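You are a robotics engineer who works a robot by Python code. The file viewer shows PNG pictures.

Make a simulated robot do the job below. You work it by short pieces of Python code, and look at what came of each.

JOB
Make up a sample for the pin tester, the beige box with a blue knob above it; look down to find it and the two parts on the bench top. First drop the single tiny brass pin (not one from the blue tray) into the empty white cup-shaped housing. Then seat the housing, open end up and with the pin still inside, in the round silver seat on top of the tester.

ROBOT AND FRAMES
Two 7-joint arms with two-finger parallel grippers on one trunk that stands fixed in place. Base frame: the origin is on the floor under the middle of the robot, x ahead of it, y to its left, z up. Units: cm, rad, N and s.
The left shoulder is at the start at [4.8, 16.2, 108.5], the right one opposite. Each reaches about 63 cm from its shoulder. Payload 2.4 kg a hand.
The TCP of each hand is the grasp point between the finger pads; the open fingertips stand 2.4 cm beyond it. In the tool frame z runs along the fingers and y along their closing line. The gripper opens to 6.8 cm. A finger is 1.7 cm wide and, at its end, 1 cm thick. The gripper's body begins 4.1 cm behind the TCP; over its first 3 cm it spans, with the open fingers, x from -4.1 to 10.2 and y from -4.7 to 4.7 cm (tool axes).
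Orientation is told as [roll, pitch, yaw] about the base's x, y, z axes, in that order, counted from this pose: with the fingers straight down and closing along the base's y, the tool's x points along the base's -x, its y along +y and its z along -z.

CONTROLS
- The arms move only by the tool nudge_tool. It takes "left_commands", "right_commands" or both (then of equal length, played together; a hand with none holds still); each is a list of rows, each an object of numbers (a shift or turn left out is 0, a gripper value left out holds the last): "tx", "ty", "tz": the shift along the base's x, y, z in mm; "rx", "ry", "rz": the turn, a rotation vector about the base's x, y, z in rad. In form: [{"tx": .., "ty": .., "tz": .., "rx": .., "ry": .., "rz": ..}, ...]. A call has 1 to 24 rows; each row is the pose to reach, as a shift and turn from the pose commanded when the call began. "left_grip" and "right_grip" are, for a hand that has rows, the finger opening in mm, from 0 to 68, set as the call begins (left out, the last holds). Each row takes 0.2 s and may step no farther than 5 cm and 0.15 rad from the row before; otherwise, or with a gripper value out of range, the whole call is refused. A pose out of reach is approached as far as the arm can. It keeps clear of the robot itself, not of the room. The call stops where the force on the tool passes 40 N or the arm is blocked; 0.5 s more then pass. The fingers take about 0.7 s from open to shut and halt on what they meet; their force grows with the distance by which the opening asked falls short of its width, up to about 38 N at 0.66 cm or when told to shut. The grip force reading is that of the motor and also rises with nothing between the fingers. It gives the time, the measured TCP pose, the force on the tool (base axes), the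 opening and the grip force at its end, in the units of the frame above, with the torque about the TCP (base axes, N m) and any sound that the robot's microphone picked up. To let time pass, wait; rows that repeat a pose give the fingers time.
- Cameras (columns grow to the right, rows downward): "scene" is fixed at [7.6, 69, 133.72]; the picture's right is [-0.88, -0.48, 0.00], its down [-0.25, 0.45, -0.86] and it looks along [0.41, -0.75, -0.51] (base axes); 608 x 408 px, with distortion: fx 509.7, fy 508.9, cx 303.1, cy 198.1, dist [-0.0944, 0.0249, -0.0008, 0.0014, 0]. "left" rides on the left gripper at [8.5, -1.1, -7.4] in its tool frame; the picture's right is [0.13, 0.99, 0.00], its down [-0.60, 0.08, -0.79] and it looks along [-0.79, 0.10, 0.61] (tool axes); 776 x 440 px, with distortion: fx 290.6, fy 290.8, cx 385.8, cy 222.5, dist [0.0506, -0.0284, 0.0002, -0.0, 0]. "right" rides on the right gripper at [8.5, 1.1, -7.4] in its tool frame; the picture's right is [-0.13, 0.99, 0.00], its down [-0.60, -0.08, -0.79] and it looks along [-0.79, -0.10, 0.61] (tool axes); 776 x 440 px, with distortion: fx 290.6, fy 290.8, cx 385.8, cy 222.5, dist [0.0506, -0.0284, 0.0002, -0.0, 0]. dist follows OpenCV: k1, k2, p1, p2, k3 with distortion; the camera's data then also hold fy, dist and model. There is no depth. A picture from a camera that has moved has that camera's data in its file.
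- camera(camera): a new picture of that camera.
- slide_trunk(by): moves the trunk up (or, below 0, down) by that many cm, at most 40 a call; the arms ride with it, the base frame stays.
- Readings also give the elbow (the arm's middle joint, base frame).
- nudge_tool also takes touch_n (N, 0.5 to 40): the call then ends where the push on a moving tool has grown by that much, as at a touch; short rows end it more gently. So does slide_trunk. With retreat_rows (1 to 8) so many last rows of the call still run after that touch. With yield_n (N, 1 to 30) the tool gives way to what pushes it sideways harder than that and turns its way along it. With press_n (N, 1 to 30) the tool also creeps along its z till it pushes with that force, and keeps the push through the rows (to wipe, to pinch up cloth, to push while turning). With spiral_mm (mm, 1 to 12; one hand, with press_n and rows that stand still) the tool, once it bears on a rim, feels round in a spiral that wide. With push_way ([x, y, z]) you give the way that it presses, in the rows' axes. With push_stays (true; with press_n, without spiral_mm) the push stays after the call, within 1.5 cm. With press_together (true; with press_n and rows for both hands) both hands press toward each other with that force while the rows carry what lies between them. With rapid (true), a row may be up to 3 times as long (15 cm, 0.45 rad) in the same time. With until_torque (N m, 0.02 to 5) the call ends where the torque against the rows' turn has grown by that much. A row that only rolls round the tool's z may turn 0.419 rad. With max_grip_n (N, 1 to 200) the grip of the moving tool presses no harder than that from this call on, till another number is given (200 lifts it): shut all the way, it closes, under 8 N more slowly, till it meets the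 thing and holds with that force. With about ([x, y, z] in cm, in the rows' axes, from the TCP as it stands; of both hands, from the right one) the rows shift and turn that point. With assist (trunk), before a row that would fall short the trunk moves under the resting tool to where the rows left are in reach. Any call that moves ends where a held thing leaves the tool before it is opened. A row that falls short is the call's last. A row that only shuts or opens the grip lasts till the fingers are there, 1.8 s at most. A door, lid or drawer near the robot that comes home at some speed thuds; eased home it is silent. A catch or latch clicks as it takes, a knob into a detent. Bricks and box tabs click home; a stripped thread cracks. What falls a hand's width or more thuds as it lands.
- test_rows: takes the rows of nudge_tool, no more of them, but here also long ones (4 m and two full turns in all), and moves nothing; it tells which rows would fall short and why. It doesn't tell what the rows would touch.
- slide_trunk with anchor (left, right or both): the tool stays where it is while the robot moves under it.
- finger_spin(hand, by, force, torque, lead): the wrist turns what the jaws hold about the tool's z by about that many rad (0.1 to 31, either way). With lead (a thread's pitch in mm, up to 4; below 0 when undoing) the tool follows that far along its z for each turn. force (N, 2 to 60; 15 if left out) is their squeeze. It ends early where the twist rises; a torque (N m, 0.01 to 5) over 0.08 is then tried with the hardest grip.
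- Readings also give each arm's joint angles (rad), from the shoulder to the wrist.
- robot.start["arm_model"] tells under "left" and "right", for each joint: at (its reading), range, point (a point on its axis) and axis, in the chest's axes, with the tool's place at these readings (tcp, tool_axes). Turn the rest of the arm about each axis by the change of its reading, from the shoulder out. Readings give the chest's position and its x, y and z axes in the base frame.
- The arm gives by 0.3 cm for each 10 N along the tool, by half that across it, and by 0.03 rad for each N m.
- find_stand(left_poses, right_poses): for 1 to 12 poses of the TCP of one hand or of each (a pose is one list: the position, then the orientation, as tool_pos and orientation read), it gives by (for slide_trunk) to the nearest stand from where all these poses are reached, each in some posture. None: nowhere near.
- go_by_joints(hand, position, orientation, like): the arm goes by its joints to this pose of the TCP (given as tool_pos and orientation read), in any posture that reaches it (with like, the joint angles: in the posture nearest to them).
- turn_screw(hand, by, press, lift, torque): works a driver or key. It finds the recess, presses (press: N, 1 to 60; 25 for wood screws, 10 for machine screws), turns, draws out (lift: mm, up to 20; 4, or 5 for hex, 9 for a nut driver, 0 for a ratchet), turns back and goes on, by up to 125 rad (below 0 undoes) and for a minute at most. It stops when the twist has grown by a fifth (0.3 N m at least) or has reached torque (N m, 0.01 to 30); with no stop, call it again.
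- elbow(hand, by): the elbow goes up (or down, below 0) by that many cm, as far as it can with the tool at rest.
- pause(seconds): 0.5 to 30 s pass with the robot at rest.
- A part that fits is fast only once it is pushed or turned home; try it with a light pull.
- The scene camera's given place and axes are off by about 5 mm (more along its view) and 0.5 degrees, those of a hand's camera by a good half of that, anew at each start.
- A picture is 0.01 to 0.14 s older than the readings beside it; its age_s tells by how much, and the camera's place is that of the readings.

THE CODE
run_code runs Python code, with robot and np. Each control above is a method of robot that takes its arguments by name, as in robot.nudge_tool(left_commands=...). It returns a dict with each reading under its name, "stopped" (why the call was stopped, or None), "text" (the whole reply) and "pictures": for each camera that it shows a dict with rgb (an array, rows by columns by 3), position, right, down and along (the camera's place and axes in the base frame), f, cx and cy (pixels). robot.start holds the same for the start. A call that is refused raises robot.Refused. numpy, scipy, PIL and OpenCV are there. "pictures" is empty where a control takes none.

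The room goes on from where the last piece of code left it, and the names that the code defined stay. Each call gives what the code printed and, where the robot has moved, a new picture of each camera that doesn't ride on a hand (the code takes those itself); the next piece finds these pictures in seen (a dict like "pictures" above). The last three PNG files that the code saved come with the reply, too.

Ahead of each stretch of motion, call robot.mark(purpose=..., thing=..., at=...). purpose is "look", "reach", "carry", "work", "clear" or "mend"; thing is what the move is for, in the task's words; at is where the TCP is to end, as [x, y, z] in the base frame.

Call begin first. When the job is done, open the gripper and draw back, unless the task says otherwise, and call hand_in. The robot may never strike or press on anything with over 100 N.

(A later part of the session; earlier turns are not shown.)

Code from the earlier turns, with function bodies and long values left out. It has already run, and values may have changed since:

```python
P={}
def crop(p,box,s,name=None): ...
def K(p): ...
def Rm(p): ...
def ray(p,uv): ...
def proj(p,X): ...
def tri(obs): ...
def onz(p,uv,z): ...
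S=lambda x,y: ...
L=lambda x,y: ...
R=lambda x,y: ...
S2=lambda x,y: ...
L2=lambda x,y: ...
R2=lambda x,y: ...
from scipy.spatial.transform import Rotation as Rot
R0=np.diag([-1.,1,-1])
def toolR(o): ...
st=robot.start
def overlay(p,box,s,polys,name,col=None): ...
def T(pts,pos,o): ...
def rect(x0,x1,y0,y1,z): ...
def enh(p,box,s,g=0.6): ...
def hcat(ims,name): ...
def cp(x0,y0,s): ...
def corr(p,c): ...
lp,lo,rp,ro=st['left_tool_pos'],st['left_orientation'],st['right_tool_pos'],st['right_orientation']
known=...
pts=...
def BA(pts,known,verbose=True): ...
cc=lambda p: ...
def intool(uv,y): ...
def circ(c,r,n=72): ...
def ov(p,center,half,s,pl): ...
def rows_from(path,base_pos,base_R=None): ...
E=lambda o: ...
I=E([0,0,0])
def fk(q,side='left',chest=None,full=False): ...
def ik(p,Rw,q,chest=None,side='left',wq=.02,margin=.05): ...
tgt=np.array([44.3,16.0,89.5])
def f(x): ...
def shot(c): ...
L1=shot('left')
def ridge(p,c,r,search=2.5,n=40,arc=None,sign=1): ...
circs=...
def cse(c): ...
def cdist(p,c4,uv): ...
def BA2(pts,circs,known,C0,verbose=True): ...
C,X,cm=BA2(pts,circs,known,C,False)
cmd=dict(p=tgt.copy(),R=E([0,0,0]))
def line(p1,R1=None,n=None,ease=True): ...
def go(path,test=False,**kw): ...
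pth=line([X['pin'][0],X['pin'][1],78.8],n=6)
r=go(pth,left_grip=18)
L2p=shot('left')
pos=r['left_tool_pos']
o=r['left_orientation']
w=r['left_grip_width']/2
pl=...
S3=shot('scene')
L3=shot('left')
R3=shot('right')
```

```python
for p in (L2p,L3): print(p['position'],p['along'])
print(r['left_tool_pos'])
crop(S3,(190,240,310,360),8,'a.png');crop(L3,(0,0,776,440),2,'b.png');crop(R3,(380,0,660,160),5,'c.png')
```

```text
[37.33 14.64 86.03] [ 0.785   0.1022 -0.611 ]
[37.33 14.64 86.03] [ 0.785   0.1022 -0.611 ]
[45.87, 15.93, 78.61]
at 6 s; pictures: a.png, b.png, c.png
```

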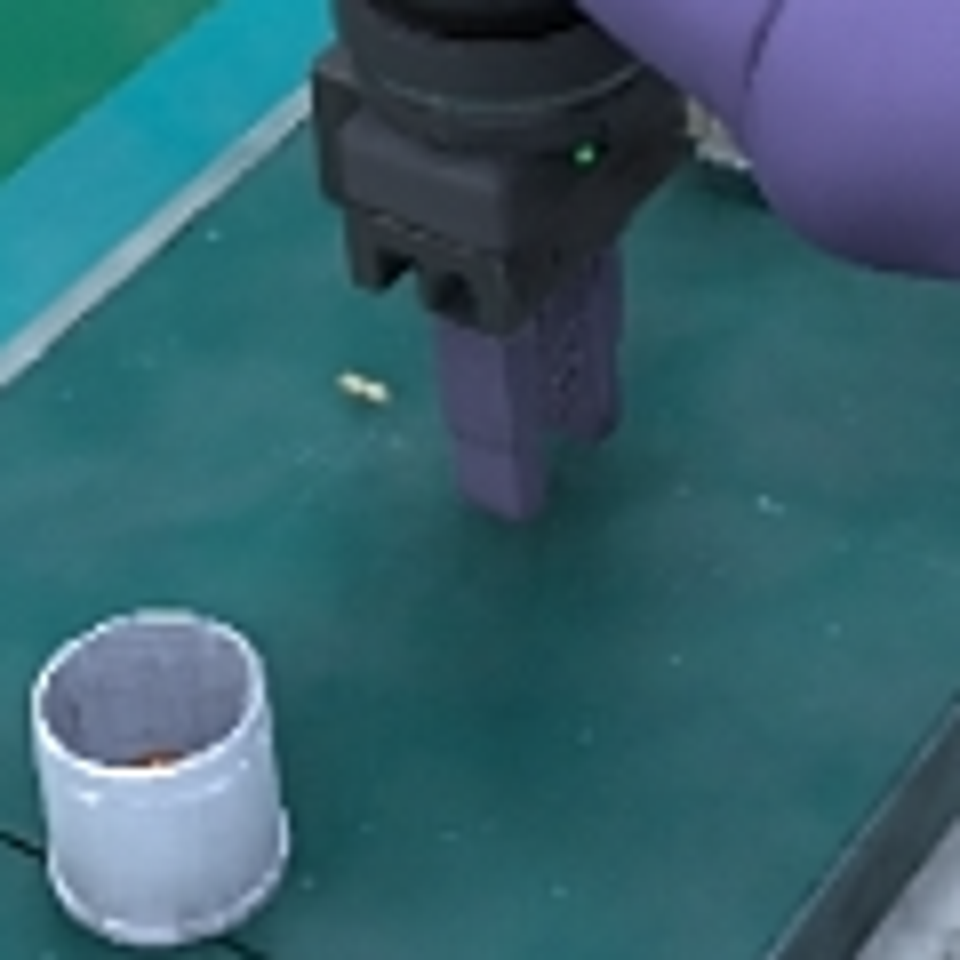

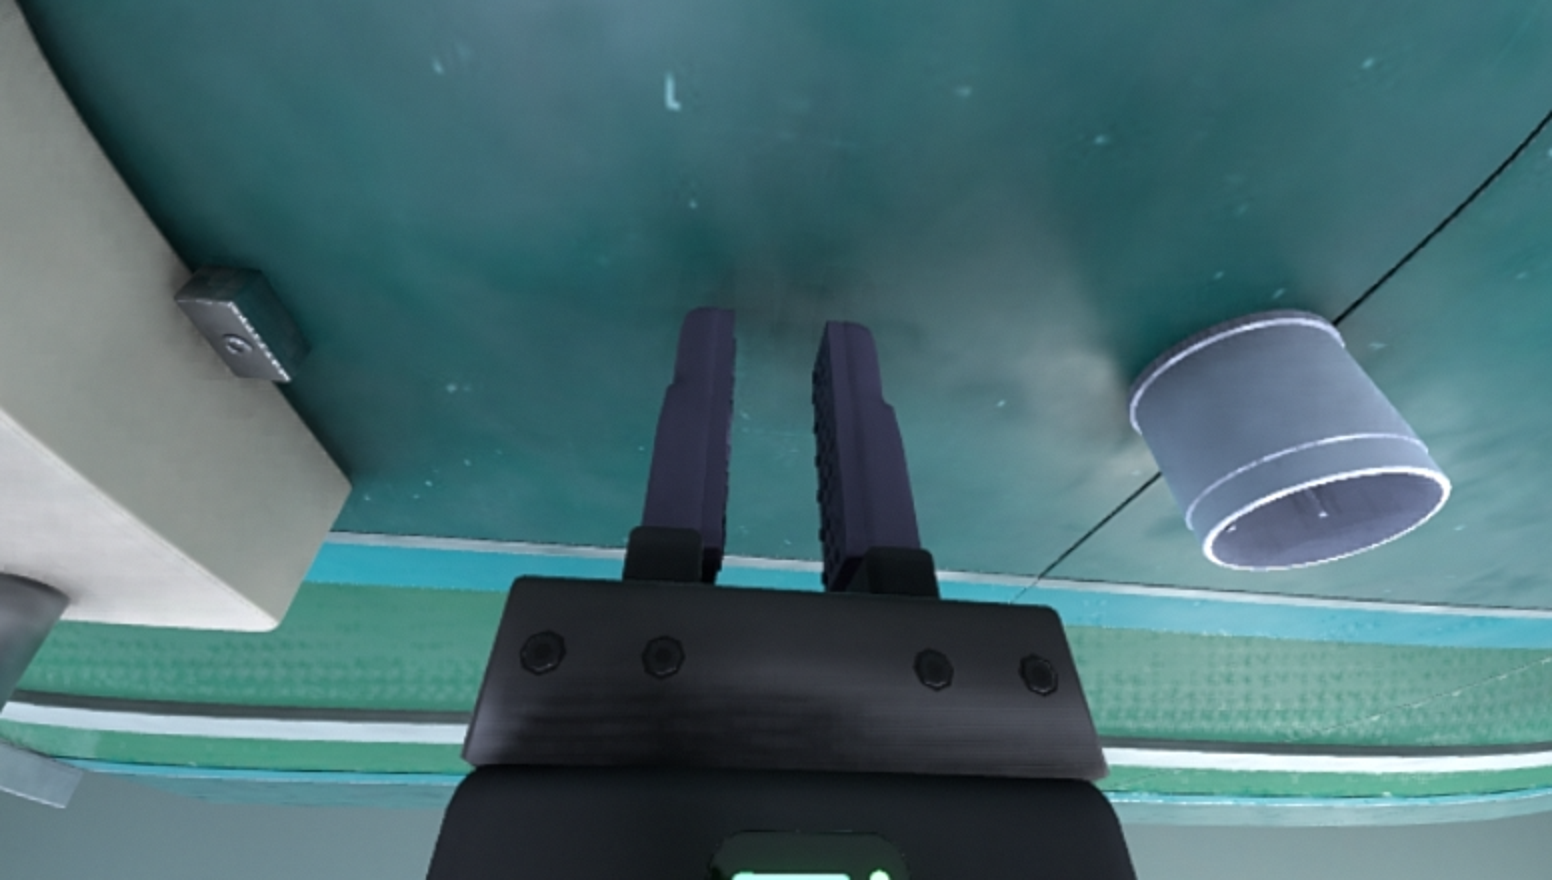

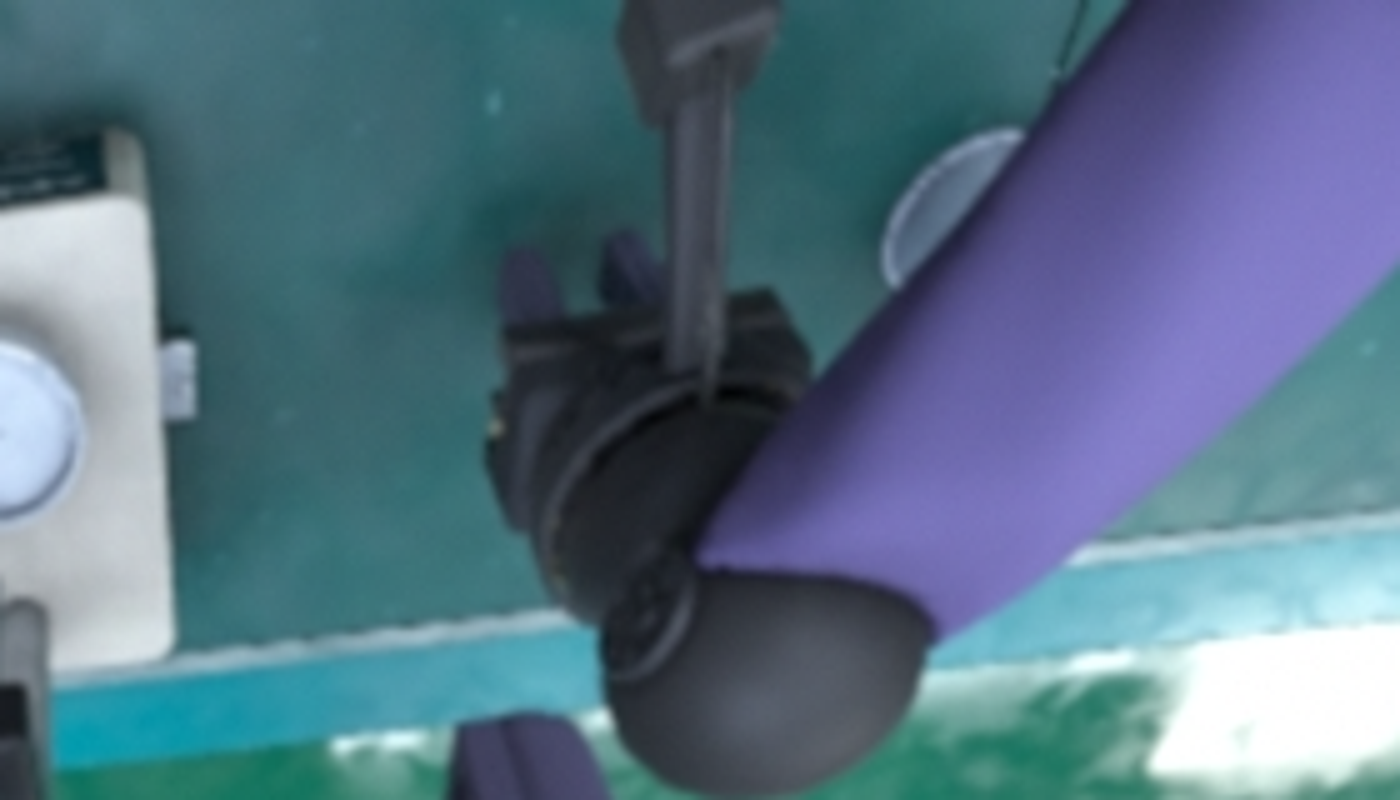

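```python
def blob(p,uv,half=8,thr=.35):
    u,v=int(round(uv[0])),int(round(uv[1]));a=p['rgb'][v-half:v+half+1,u-half:u+half+1,0].astype(float)
    a=a-np.median(a);w=np.where(a>thr*a.max(),a,0);yy,xx=np.mgrid[v-half:v+half+1,u-half:u+half+1]
    m=np.array([(w*xx).sum(),(w*yy).sum()])/w.sum();d=np.stack([xx-m[0],yy-m[1]],-1).reshape(-1,2)
    cov=(d*w.reshape(-1,1)).T@d/w.sum();ev,V=np.linalg.eigh(cov);return m,V[:,1]*np.sqrt(3*ev[1])
def pinpose(p,uv,half=8,z=75.1):
    m,a=blob(p,uv,half);c=onz(cc(p),m,z);e=onz(cc(p),m+a,z)-onz(cc(p),m-a,z);return c.round(2),round(np.degrees(np.arctan(e[1]/e[0])),1),round(np.linalg.norm(e),2)
print(pinpose(P['scene'],(258,303)),pinpose(S3,(235,288)),pinpose(L1,(385,68),14))
np_=pinpose(S3,(235,288))[0];print(proj(cc(L3),np_)*2)
def tcp_from(p):
    Rc=Rm(p);Mc=np.array([[0.13,0.99,0],[-.60,.08,-.79],[-.79,.10,.61]]);return Rc,p['position']
# nominal mount from the start readings
off=toolR(lo).T@(P['left']['position']-np.array(lp));print(off, L3['position']-R0@np.array([8.5,-1.1,-7.4]),L1['position']-R0@np.array([8.5,-1.1,-7.4]),P['left']['position']-toolR(lo)@np.array([8.5,-1.1,-7.4]))
```

```text
(array([45.7 , 15.83, 75.1 ]), np.float64(1.8), np.float64(0.98)) (array([51.47, 14.54, 75.1 ]), np.float64(2.2), np.float64(1.11)) (array([45.72, 15.87, 75.1 ]), np.float64(0.9), np.float64(1.1))
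[[713.81408895 452.75103701]]
[ 8.36989902 -0.98330489 -7.21366078] [45.83 15.74 78.63] [44.44 15.98 89.43] [ 31.50923698  27.14626486 116.30279262]
at 6 s; pictures: none, as the robot has not moved
```

```python
pin2=np.array([51.47,14.58,75.1])
print(robot.test_rows(left_commands=rows_from([([51.47,14.58,78.6],I),([51.47,14.58,77.1],I)],cmd['p'],cmd['R']))['text'])
for a in (5,10,15):
    Rw=E([0,-np.radians(a),0]);t=np.array([51.47-2.4*np.sin(np.radians(a)),14.58,77.2])
    print(a,robot.test_rows(left_commands=rows_from([(t,Rw)],cmd['p'],cmd['R']))['text'])
print(robot.find_stand(left_poses=[[51.47,14.58,77.1,0,0,0]])['text'])
print(robot.find_stand(left_poses=[[51.47,14.58,77.1,0,0,0],[46.8,27.6,80.5,0,0,0],[45.8,27.6,79,0,-.87,0],[44.7,-1.5,86,0,-.87,0]],right_poses=[list(rp)+[0,0,0]])['text'])
for dz,dx in ((0,0),(-5,0),(-8,0),(-10,0),(-10,1.5),(-14,0)):
    ch=(np.array(st['chest position'])+[dx,0,dz],np.array(st['chest axes']))
    q,e=ik(np.array([51.47,14.58,77.2]),I,np.array(r['left_joint angles']),ch,margin=0);print(dz,dx,q.round(2),round(e,2))
```

```text
left hand would fall short: row 1, 2 (row 1: the arm is stretched; short by 2.2 cm and 0.0 rad; the last pose is in reach with the trunk moved by -20.0 cm; with assist the robot looks for a place from which the rows are in reach)
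5 left hand would fall short: row 1 (row 1: the arm is stretched; short by 1.2 cm and 0.017 rad; the last pose is in reach with the trunk moved by -15.0 cm; with assist the robot looks for a place from which the rows are in reach)
10 every row is in reach
15 every row is in reach
by: -20.0
by: None
0 0 [ 1.35  0.07 -1.39  0.23  1.34 -1.22  0.16] 2.03
-5 0 [ 1.44  0.07 -1.26  0.23  1.23 -1.37  0.15] 1.01
-8 0 [ 1.51  0.07 -1.25  0.23  1.23 -1.45  0.15] 0.61
-10 0 [ 1.55  0.07 -1.22  0.23  1.21 -1.5   0.15] 0.42
-10 1.5 [ 1.43  0.23 -1.04  0.63  1.05 -1.63  0.32] 0.0
-14 0 [ 1.62  0.06 -1.15  0.23  1.15 -1.6   0.14] 0.24
at 6 s; pictures: scene
```

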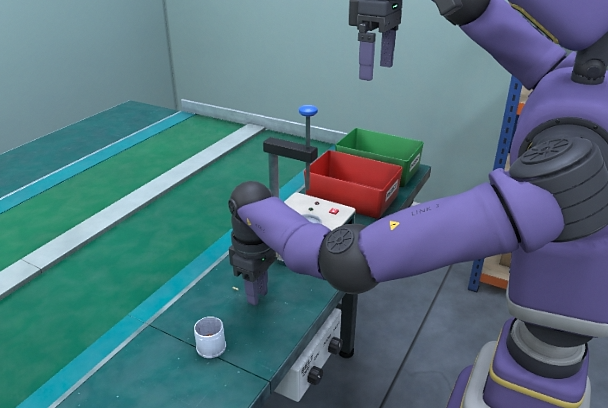

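```python
R10=E([0,-np.radians(10),0])
pth=line([51.28,14.6,78.6],R10,n=5)
pth=[(p+[0,0,.4*np.sin(np.pi*(i+1)/5)],Rw) for i,(p,Rw) in enumerate(pth)]
robot.mark(purpose='reach',thing='brass pin',at=[51.3,14.6,77.45])
r=go(pth)
L4=shot('left')
MC=Rm(P['left'])@toolR(lo)   # camera axes in tool frame (rough)
def tool_of(p):
    M=np.array([[0.1297,.9915,0],[-.6037,.0790,-.7933],[-.7866,.1029,.6088]]);Rt=Rm(p).T@M
    return p['position']-Rt@np.array([8.5,-1.1,-7.4]),Rt
print(tool_of(L4))
pl=[[pin2],circ(X['hrim'],X['hrim'][3])]
overlay(cc(L4),(0,0,776,440),2,pl,'a.png');overlay(cc(L4),(330,100,450,220),8,pl,'b.png')
```

```text
t: 8.1
left_tool_pos: [51.38, 14.73, 78.47]
left_orientation: [-0.003, -0.171, 0.002]
left_contact_force: [-0.4, -0.7, 0.5]
left_ft_torque: [-0.01, 0.07, -0.02]
left_grip_width: 1.78
left_grasp_force: 0.0
left_joint angles: [1.227, 0.244, -1.054, 0.663, 0.935, -1.281, 0.353]
left_elbow: [26.79, 19.96, 99.27]
left joints allow a turn about the tool's z of: [3.316, -2.793] | stopped: None
(array([51.45513412, 14.81483936, 78.55923963]), array([[-0.98563653, -0.00194969,  0.16883355],
       [-0.00234489,  1.0000021 , -0.0020398 ],
       [-0.16889293, -0.00228775, -0.98565321]]))
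at 8 s; pictures: scene, a.png, b.png
```

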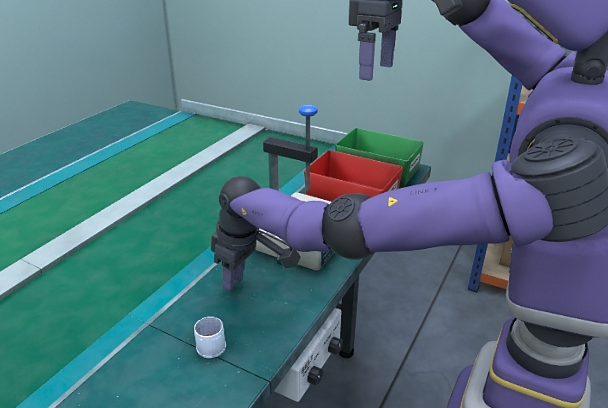

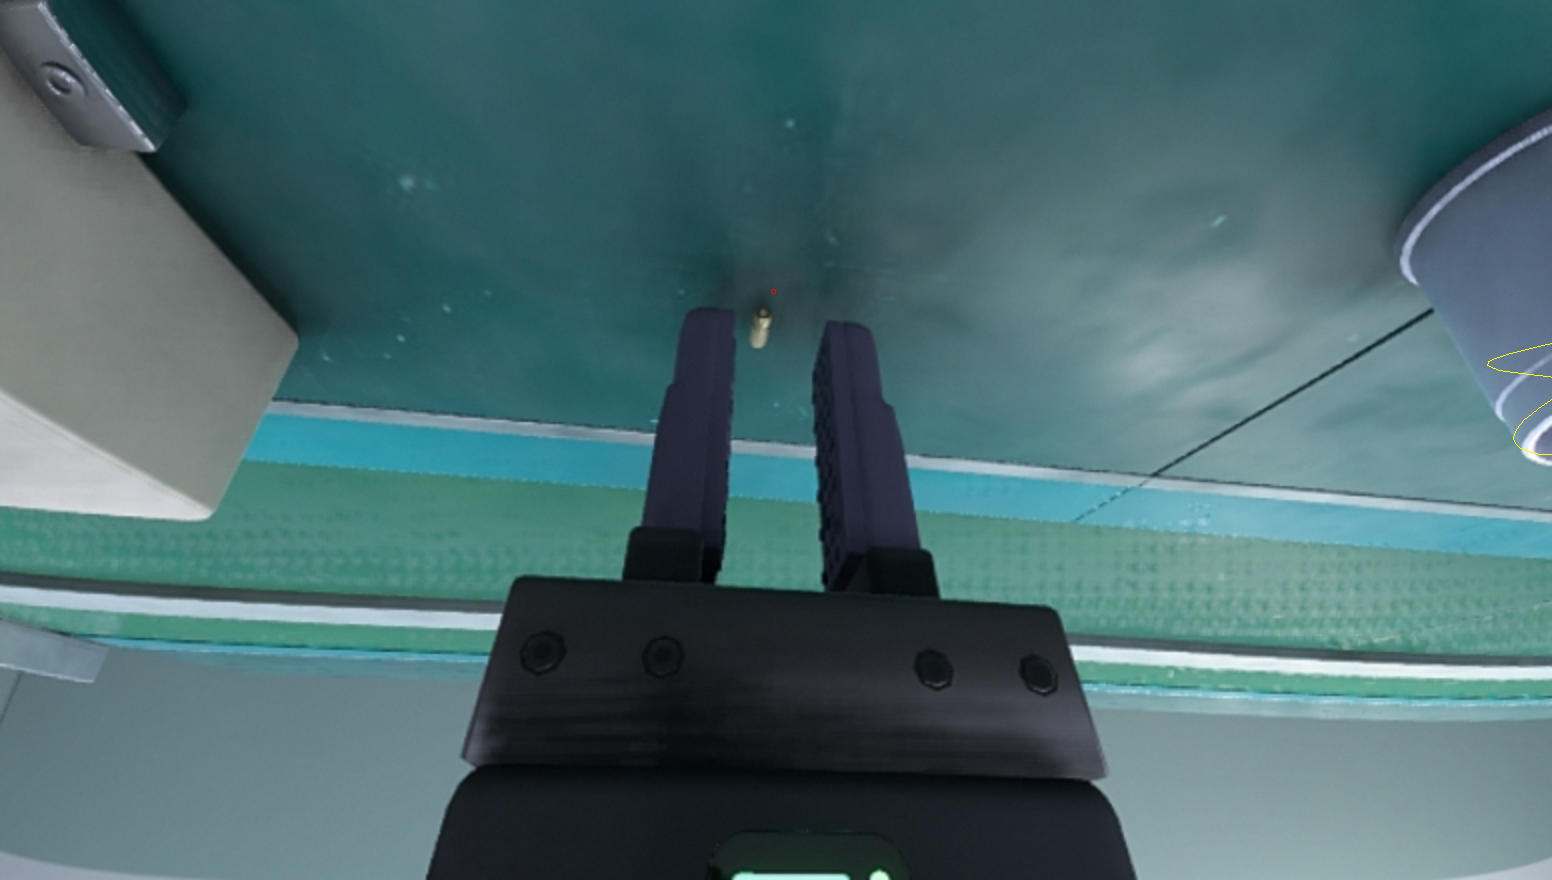

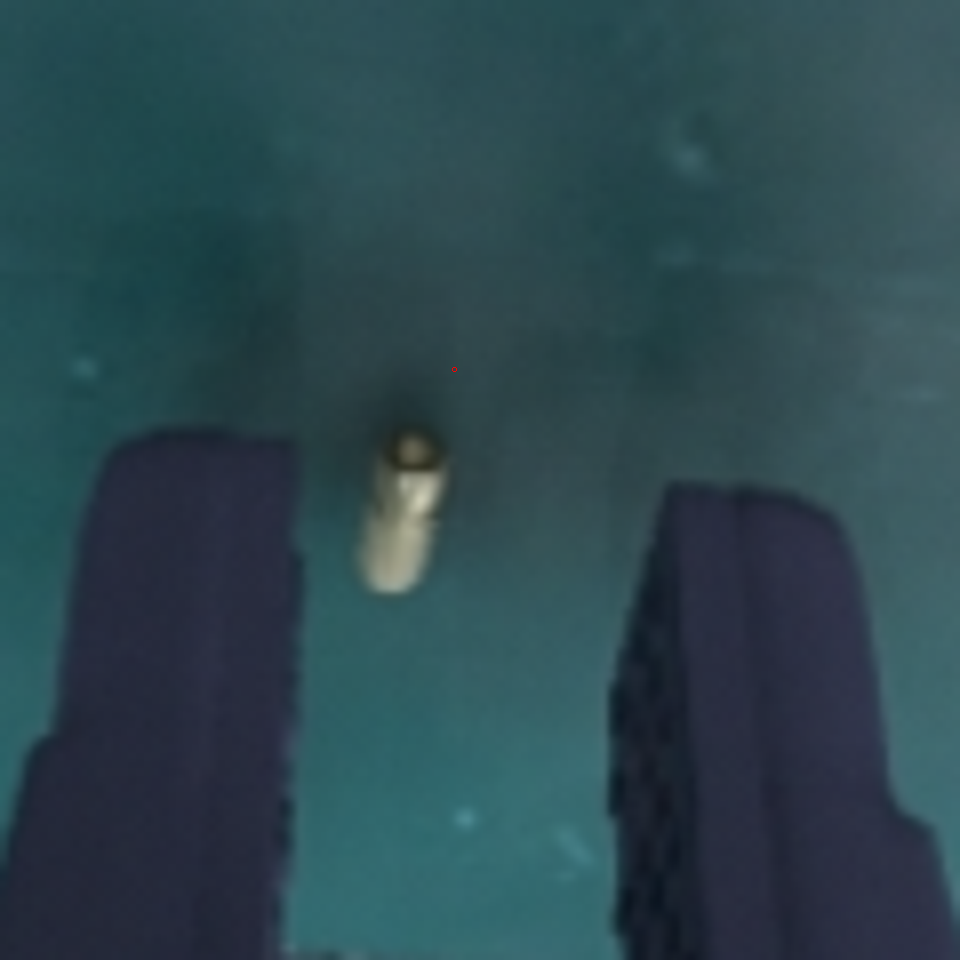

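```python
c8b=cp(330,100,8)
for z in (74.9,75.1,75.3,76):
    print(z,[onz(cc(L4),c8b(*q),z).round(2).tolist() for q in [(412,450),(392,568),(375,500),(443,500)]],onz(cc(S3),blob(S3,(235,288))[0],z).round(2))
S4=shot('scene');L4b=shot('left');R4=shot('right')
hcat([crop(S3,(205,255,275,315),10),crop(S4,(205,255,275,315),10)],'a.png')
crop(R4,(380,0,660,200),5,'c.png');crop(L4b,(330,100,450,220),8,'b.png')
print(L4b['position'],L4['position'],L4['age_s'])
```

```text
74.9 [[52.4, 14.45, 74.9], [53.52, 14.45, 74.9], [52.88, 14.28, 74.9], [52.81, 14.69, 74.9]] [51.62 14.36 74.9 ]
75.1 [[52.16, 14.43, 75.1], [53.26, 14.43, 75.1], [52.64, 14.26, 75.1], [52.57, 14.66, 75.1]] [51.47 14.54 75.1 ]
75.3 [[51.93, 14.41, 75.3], [53.01, 14.41, 75.3], [52.4, 14.24, 75.3], [52.33, 14.63, 75.3]] [51.32 14.73 75.3 ]
76 [[51.12, 14.33, 76.0], [52.11, 14.34, 76.0], [51.55, 14.18, 76.0], [51.49, 14.54, 76.0]] [50.79 15.38 76.  ]
[41.83 13.71 84.42] [41.83 13.71 84.42] 0.029
at 8 s; pictures: a.png, c.png, b.png
```

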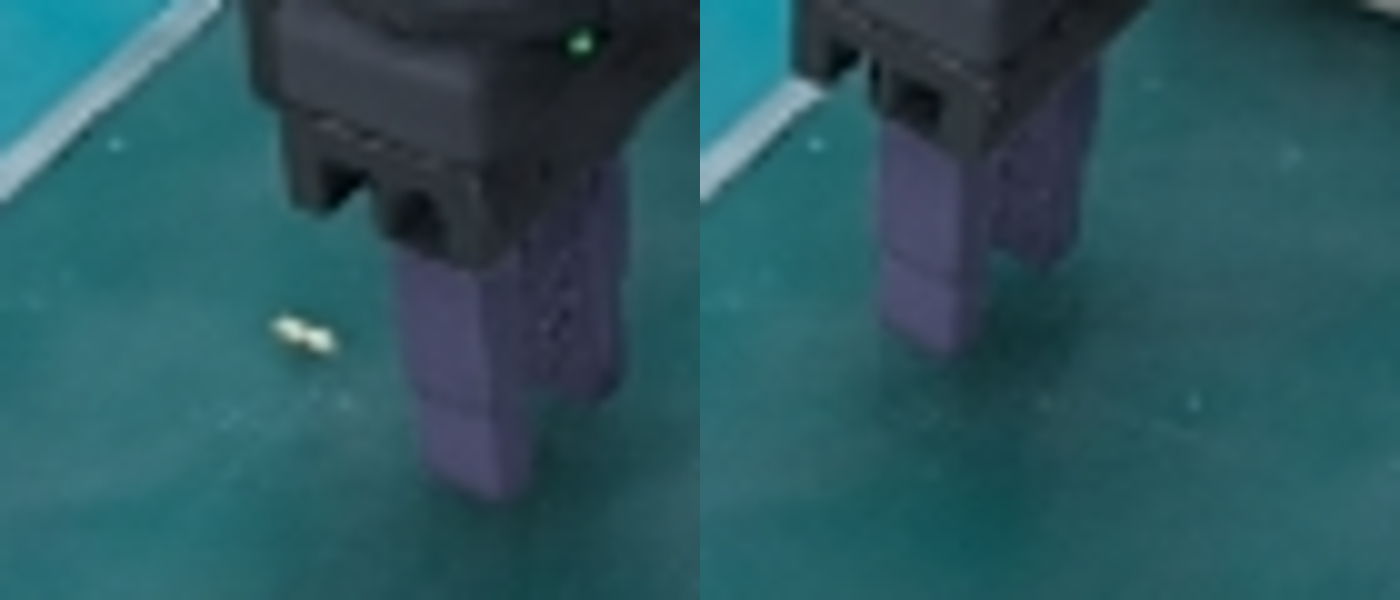

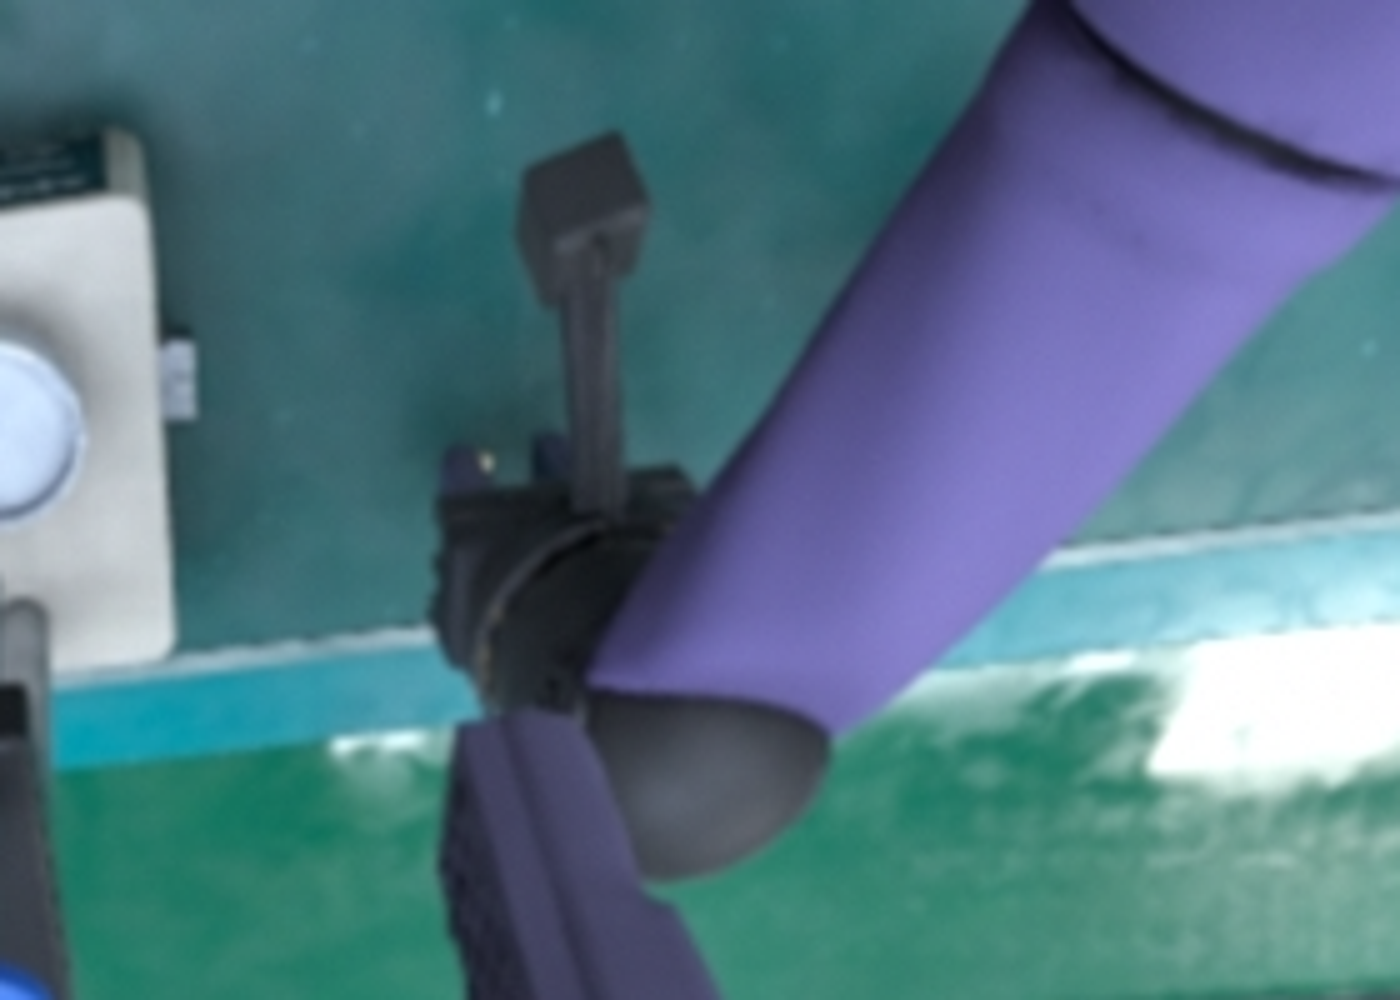

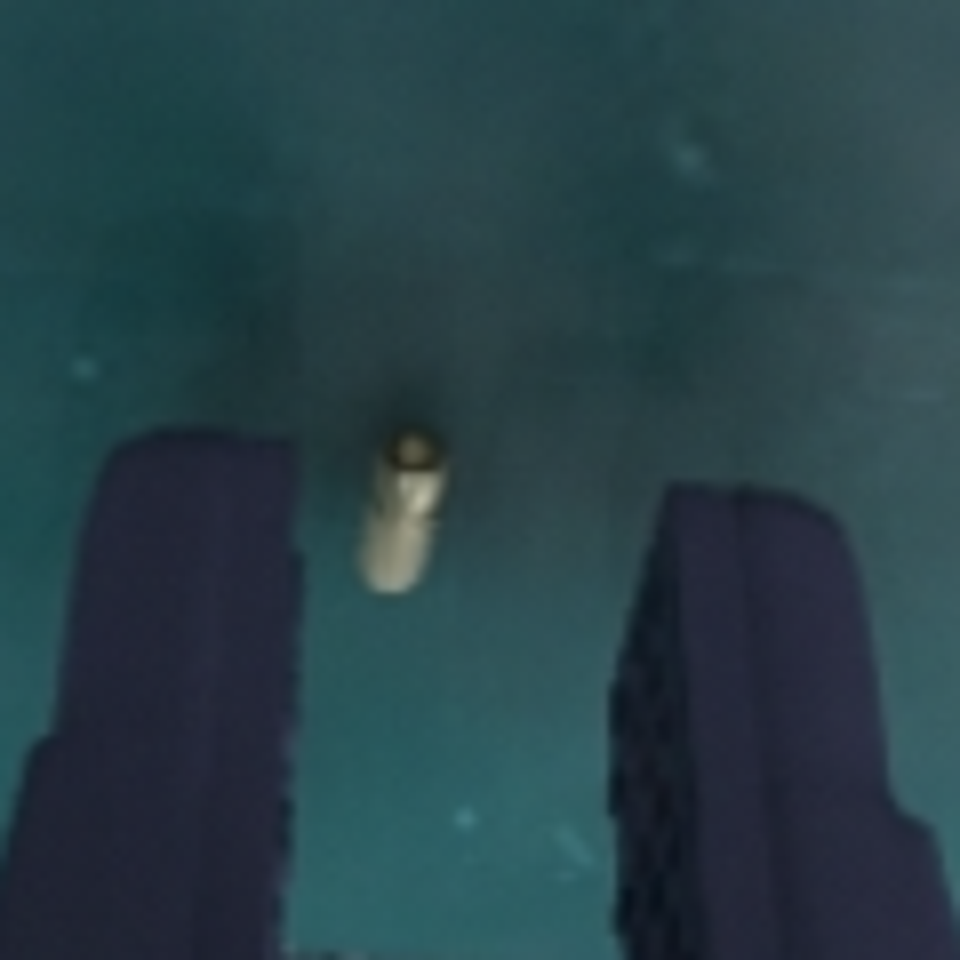

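```python
print(onz(cc(R4),cp(380,0,5)(487,460),75.15), tri([(cc(R4),cp(380,0,5)(487,456)),(cc(L4),c8b(412,450))]))
for a in (11,12,13,14):
    Rw=E([0,-np.radians(a),0]);t=np.array([52.85-2.4*np.sin(np.radians(a)),14.22,77.3])
    print(a,robot.test_rows(left_commands=rows_from([(t+[0,0,.7],Rw),(t,Rw)],cmd['p'],cmd['R']))['text'])
```

```text
[52.20039604 14.31600948 75.15      ] (array([52.1 , 14.37, 75.12]), [0.06, 0.06])
11 every row is in reach
12 every row is in reach
13 every row is in reach
14 every row is in reach
at 8 s; pictures: scene
```

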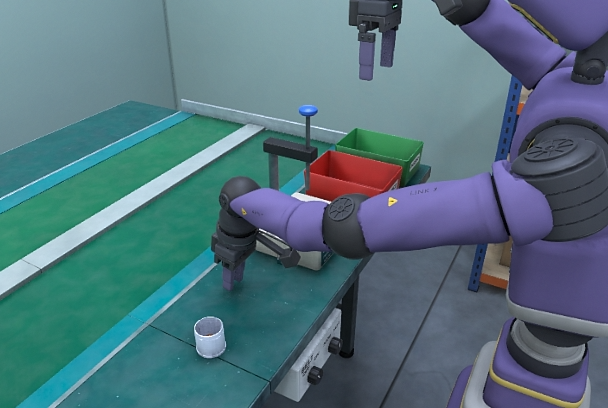

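```python
R12=E([0,-np.radians(12),0])
pth=line([52.35,14.27,78.0],R12,n=3)+[(np.array([52.35,14.27,z]),R12) for z in (77.85,77.7,77.6,77.5,77.4,77.3,77.2,77.1)]
robot.mark(purpose='reach',thing='brass pin',at=[52.5,14.4,77.45])
r=go(pth,touch_n=2.0)
L5=shot('left');print(tool_of(L5)[0]);enh(L5,(330,100,450,220),8,.7).save('b.png')
```

```text
t: 10.4
left_tool_pos: [52.68, 14.29, 77.5]
left_orientation: [0.002, -0.209, 0.0]
left_contact_force: [0.2, -0.9, 1.3]
left_ft_torque: [0.0, -0.05, 0.0]
left_grip_width: 1.78
left_grasp_force: 0.6
left_joint angles: [1.274, 0.108, -1.044, 0.372, 0.934, -1.145, 0.234]
left_elbow: [27.63, 16.79, 100.39]
left joints allow a turn about the tool's z of: [3.142, -2.793]
stopped in row 9 (left hand): the force on the tool changed by as much as was asked; the commanded pose now lies on the row's line, as far along as the tool got | stopped: stopped in row 9 (left hand): the force on the tool changed by as much as was asked; the commanded pose now lies on the row's line, as far along as the tool got
[52.6003243  14.24396709 77.53026001]
at 10 s; pictures: scene, b.png
```

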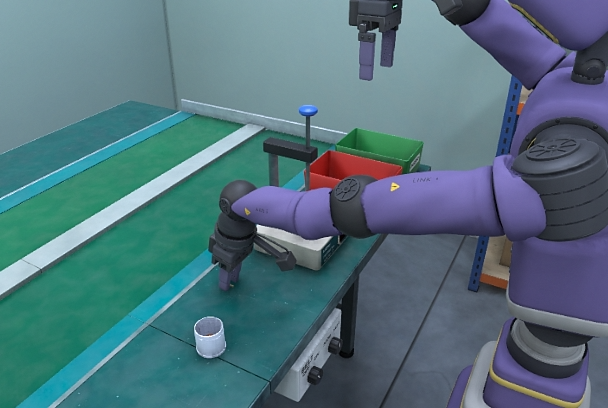

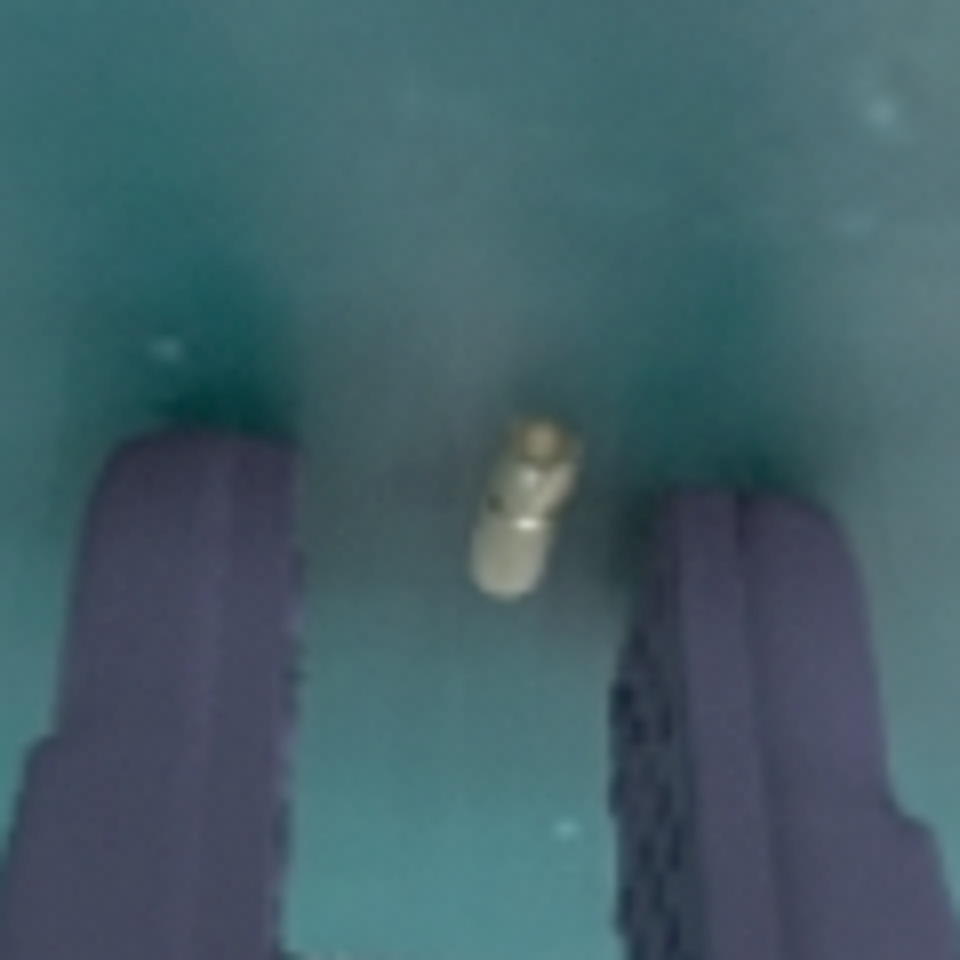

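```python
cmd['p']=np.array([52.35,14.27,77.5])
r=go([(cmd['p'].copy(),R12)],left_grip=0,max_grip_n=10)
L6=shot('left');print(tool_of(L6)[0]);enh(L6,(330,100,450,220),8,.7).save('b.png')
```

```text
t: 11.6
left_tool_pos: [52.46, 14.2, 77.53]
left_orientation: [0.0, -0.205, 0.003]
left_contact_force: [1.3, 1.0, 1.4]
left_mean force: [0.75, 0.0, 1.69]
left_ft_torque: [0.01, 0.0, 0.01]
left_grip_width: 0.28
left_grasp_force: 11.2
left_joint angles: [1.274, 0.112, -1.044, 0.379, 0.935, -1.152, 0.237]
left_elbow: [27.59, 16.6, 100.29]
left joints allow a turn about the tool's z of: [3.142, -2.793] | stopped: None
[52.55870988 14.17974855 77.56612175]
at 12 s; pictures: scene, b.png
```

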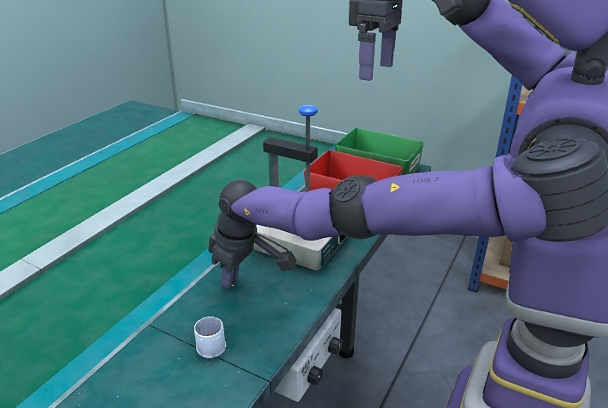

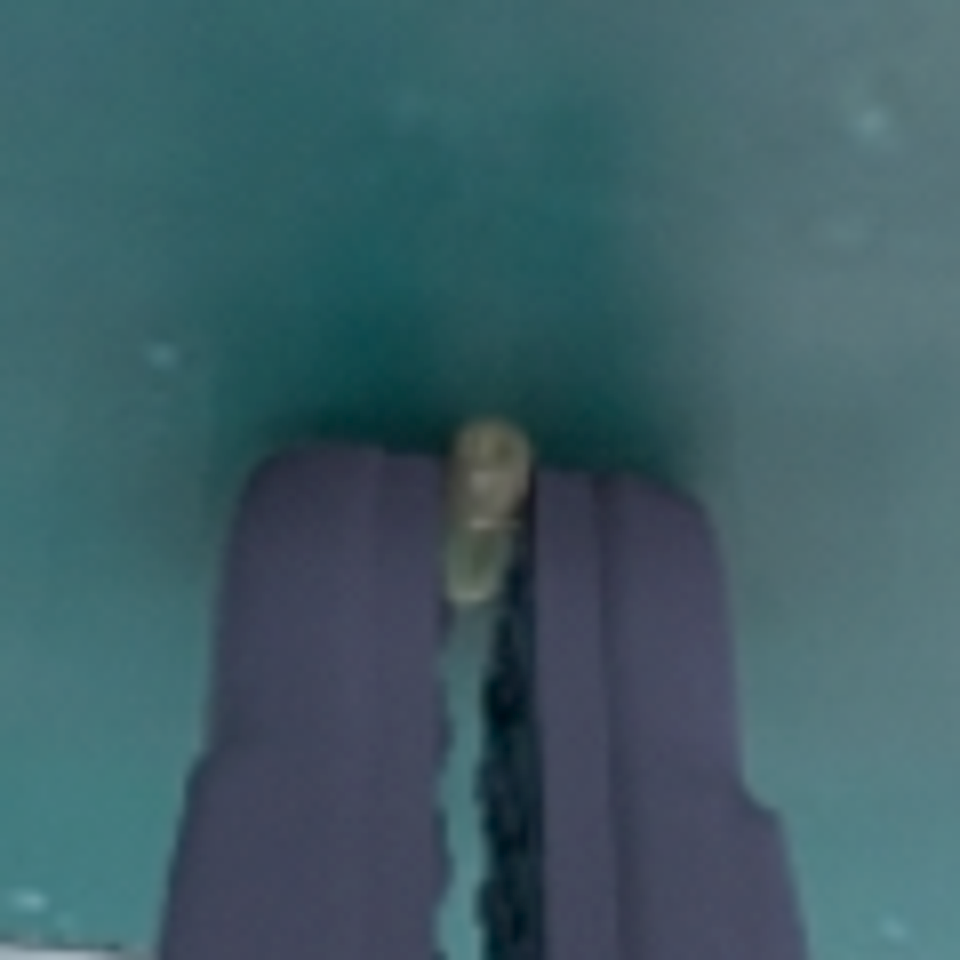

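```python
def bez(Ps,R1=None,n=10,rt=None):
    from math import comb
    Ps=np.array([cmd['p']]+[np.array(p,float) for p in Ps]);m=len(Ps)-1;tt=np.linspace(0,1,400)
    B=sum(comb(m,k)*(tt**k*(1-tt)**(m-k))[:,None]*Ps[k] for k in range(m+1))
    s=np.r_[0,np.cumsum(np.linalg.norm(np.diff(B,axis=0),axis=1))];s/=s[-1]
    Ra=cmd['R'];R1=Ra if R1 is None else R1;dv=(R1*Ra.inv()).as_rotvec();out=[]
    for i in range(1,n+1):
        u=(1-np.cos(np.pi*i/n))/2;p=np.array([np.interp(u,s,B[:,k]) for k in range(3)])
        out.append((p,Rot.from_rotvec(dv*(rt(i/n) if rt else u))*Ra))
    return out
pth=bez([[51.9,14.3,84],[46.3,22,86.5],[46.3,27.62,82.8]],n=11)
print([p.round(1).tolist() for p,_ in pth])
t=robot.test_rows(left_commands=rows_from(pth,cmd['p'],cmd['R']))['text'];print(t)
if 'every row' in t:
    robot.mark(purpose='carry',thing='brass pin',at=[46.45,27.63,80.8])
    r=go(pth)
    L7=shot('left');print(tool_of(L7)[0]);overlay(cc(L7),(280,70,500,270),5,[circ(X['hrim'],X['hrim'][3])],'b.png')
    crop(shot('scene'),(160,260,260,370),8,'a.png')
```

```text
[[52.3, 14.3, 77.9], [52.2, 14.4, 79.0], [51.7, 15.0, 80.6], [50.8, 16.2, 82.3], [49.6, 18.0, 83.6], [48.4, 20.2, 84.4], [47.4, 22.6, 84.5], [46.7, 24.7, 84.1], [46.4, 26.3, 83.5], [46.3, 27.3, 83.0], [46.3, 27.6, 82.8]]
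every row is in reach
t: 14.7
left_tool_pos: [46.26, 27.56, 82.82]
left_orientation: [0.0, -0.205, 0.003]
left_contact_force: [0.6, -0.4, 0.7]
left_ft_torque: [0.0, 0.01, 0.01]
left_grip_width: 0.28
left_grasp_force: 11.4
left_joint angles: [1.068, 0.796, -0.904, 1.258, 1.049, -1.419, 0.312]
left_elbow: [20.54, 32.0, 99.66]
left joints allow a turn about the tool's z of: [3.316, -3.84] | stopped: None
[46.4524056  27.48716281 82.77401647]
at 15 s; pictures: scene, b.png, a.png
```

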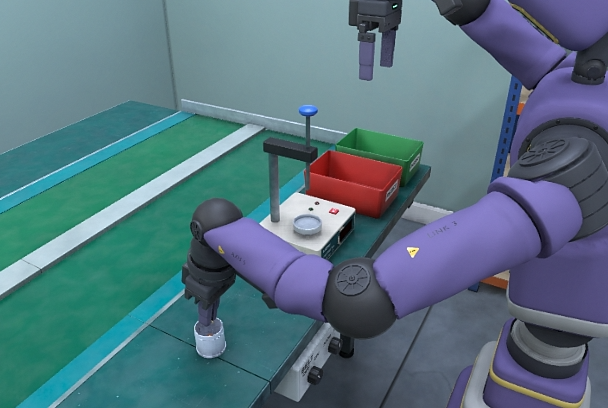

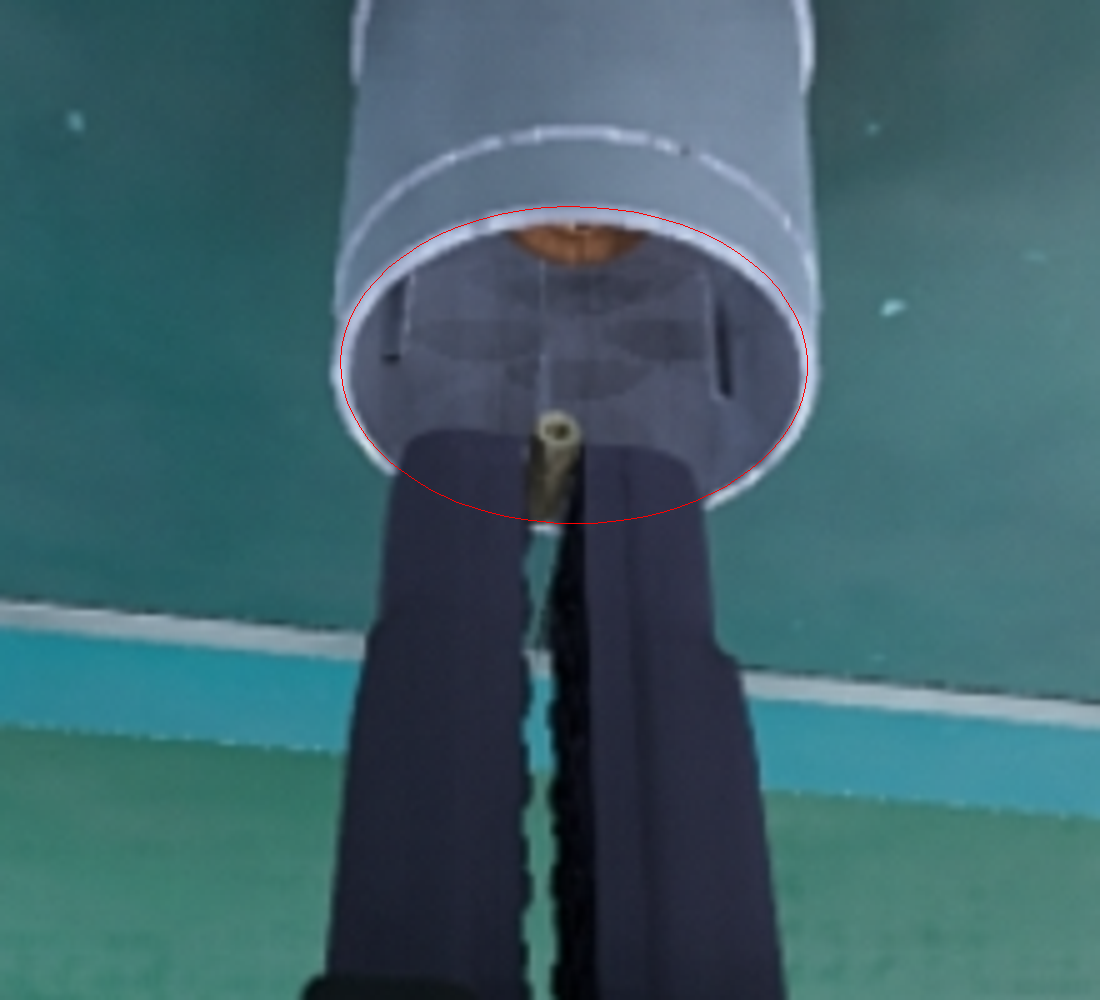

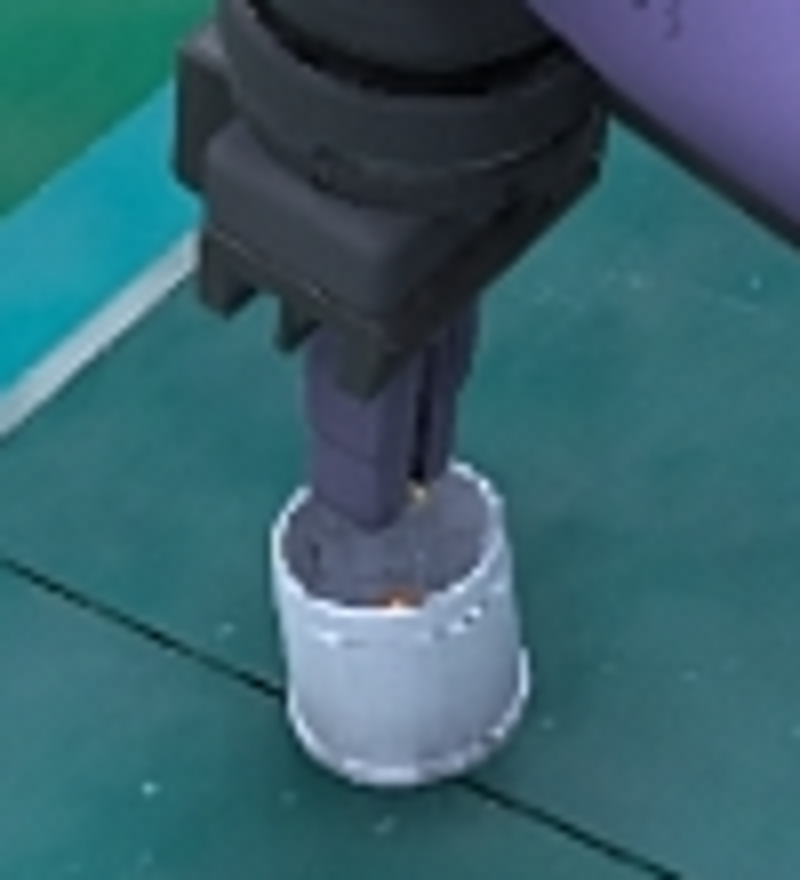

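```python
r=go(line([46.4,27.76,80.7],n=4))
if not r['stopped'] and abs(r['left_contact_force'][2])<2.5:
    robot.mark(purpose='clear',thing='brass pin',at=[46.45,27.65,80.7])
    r=go([(cmd['p'].copy(),R12)],left_grip=7.5)
L8=shot('left');print(tool_of(L8)[0]);enh(L8,(280,110,500,310),5,.7).save('b.png')
crop(shot('scene'),(160,260,260,370),8,'a.png')
```

```text
t: 15.9
left_tool_pos: [46.5, 27.72, 80.64]
left_orientation: [-0.001, -0.205, 0.001]
left_contact_force: [0.7, -0.1, 0.3]
left_ft_torque: [-0.05, 0.0, 0.0]
left_grip_width: 0.28
left_grasp_force: 11.2
left_joint angles: [1.04, 0.766, -0.911, 1.189, 1.033, -1.358, 0.279]
left_elbow: [20.71, 31.4, 98.81]
left joints allow a turn about the tool's z of: [3.316, -3.84] | stopped: None
t: 16.4
left_tool_pos: [46.48, 27.72, 80.64]
left_orientation: [0.0, -0.207, 0.0]
left_contact_force: [-0.7, -0.1, -0.2]
left_mean force: [0.11, -0.05, 0.09]
left_ft_torque: [-0.01, -0.02, -0.02]
left_grip_width: 0.85
left_grasp_force: 0.2
left_joint angles: [1.038, 0.77, -0.909, 1.196, 1.031, -1.356, 0.283]
left_elbow: [20.53, 31.48, 98.78]
left joints allow a turn about the tool's z of: [3.316, -3.84] | stopped: None
[46.61522039 27.80729321 80.71034569]
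at 17 s; pictures: scene, b.png, a.png
```

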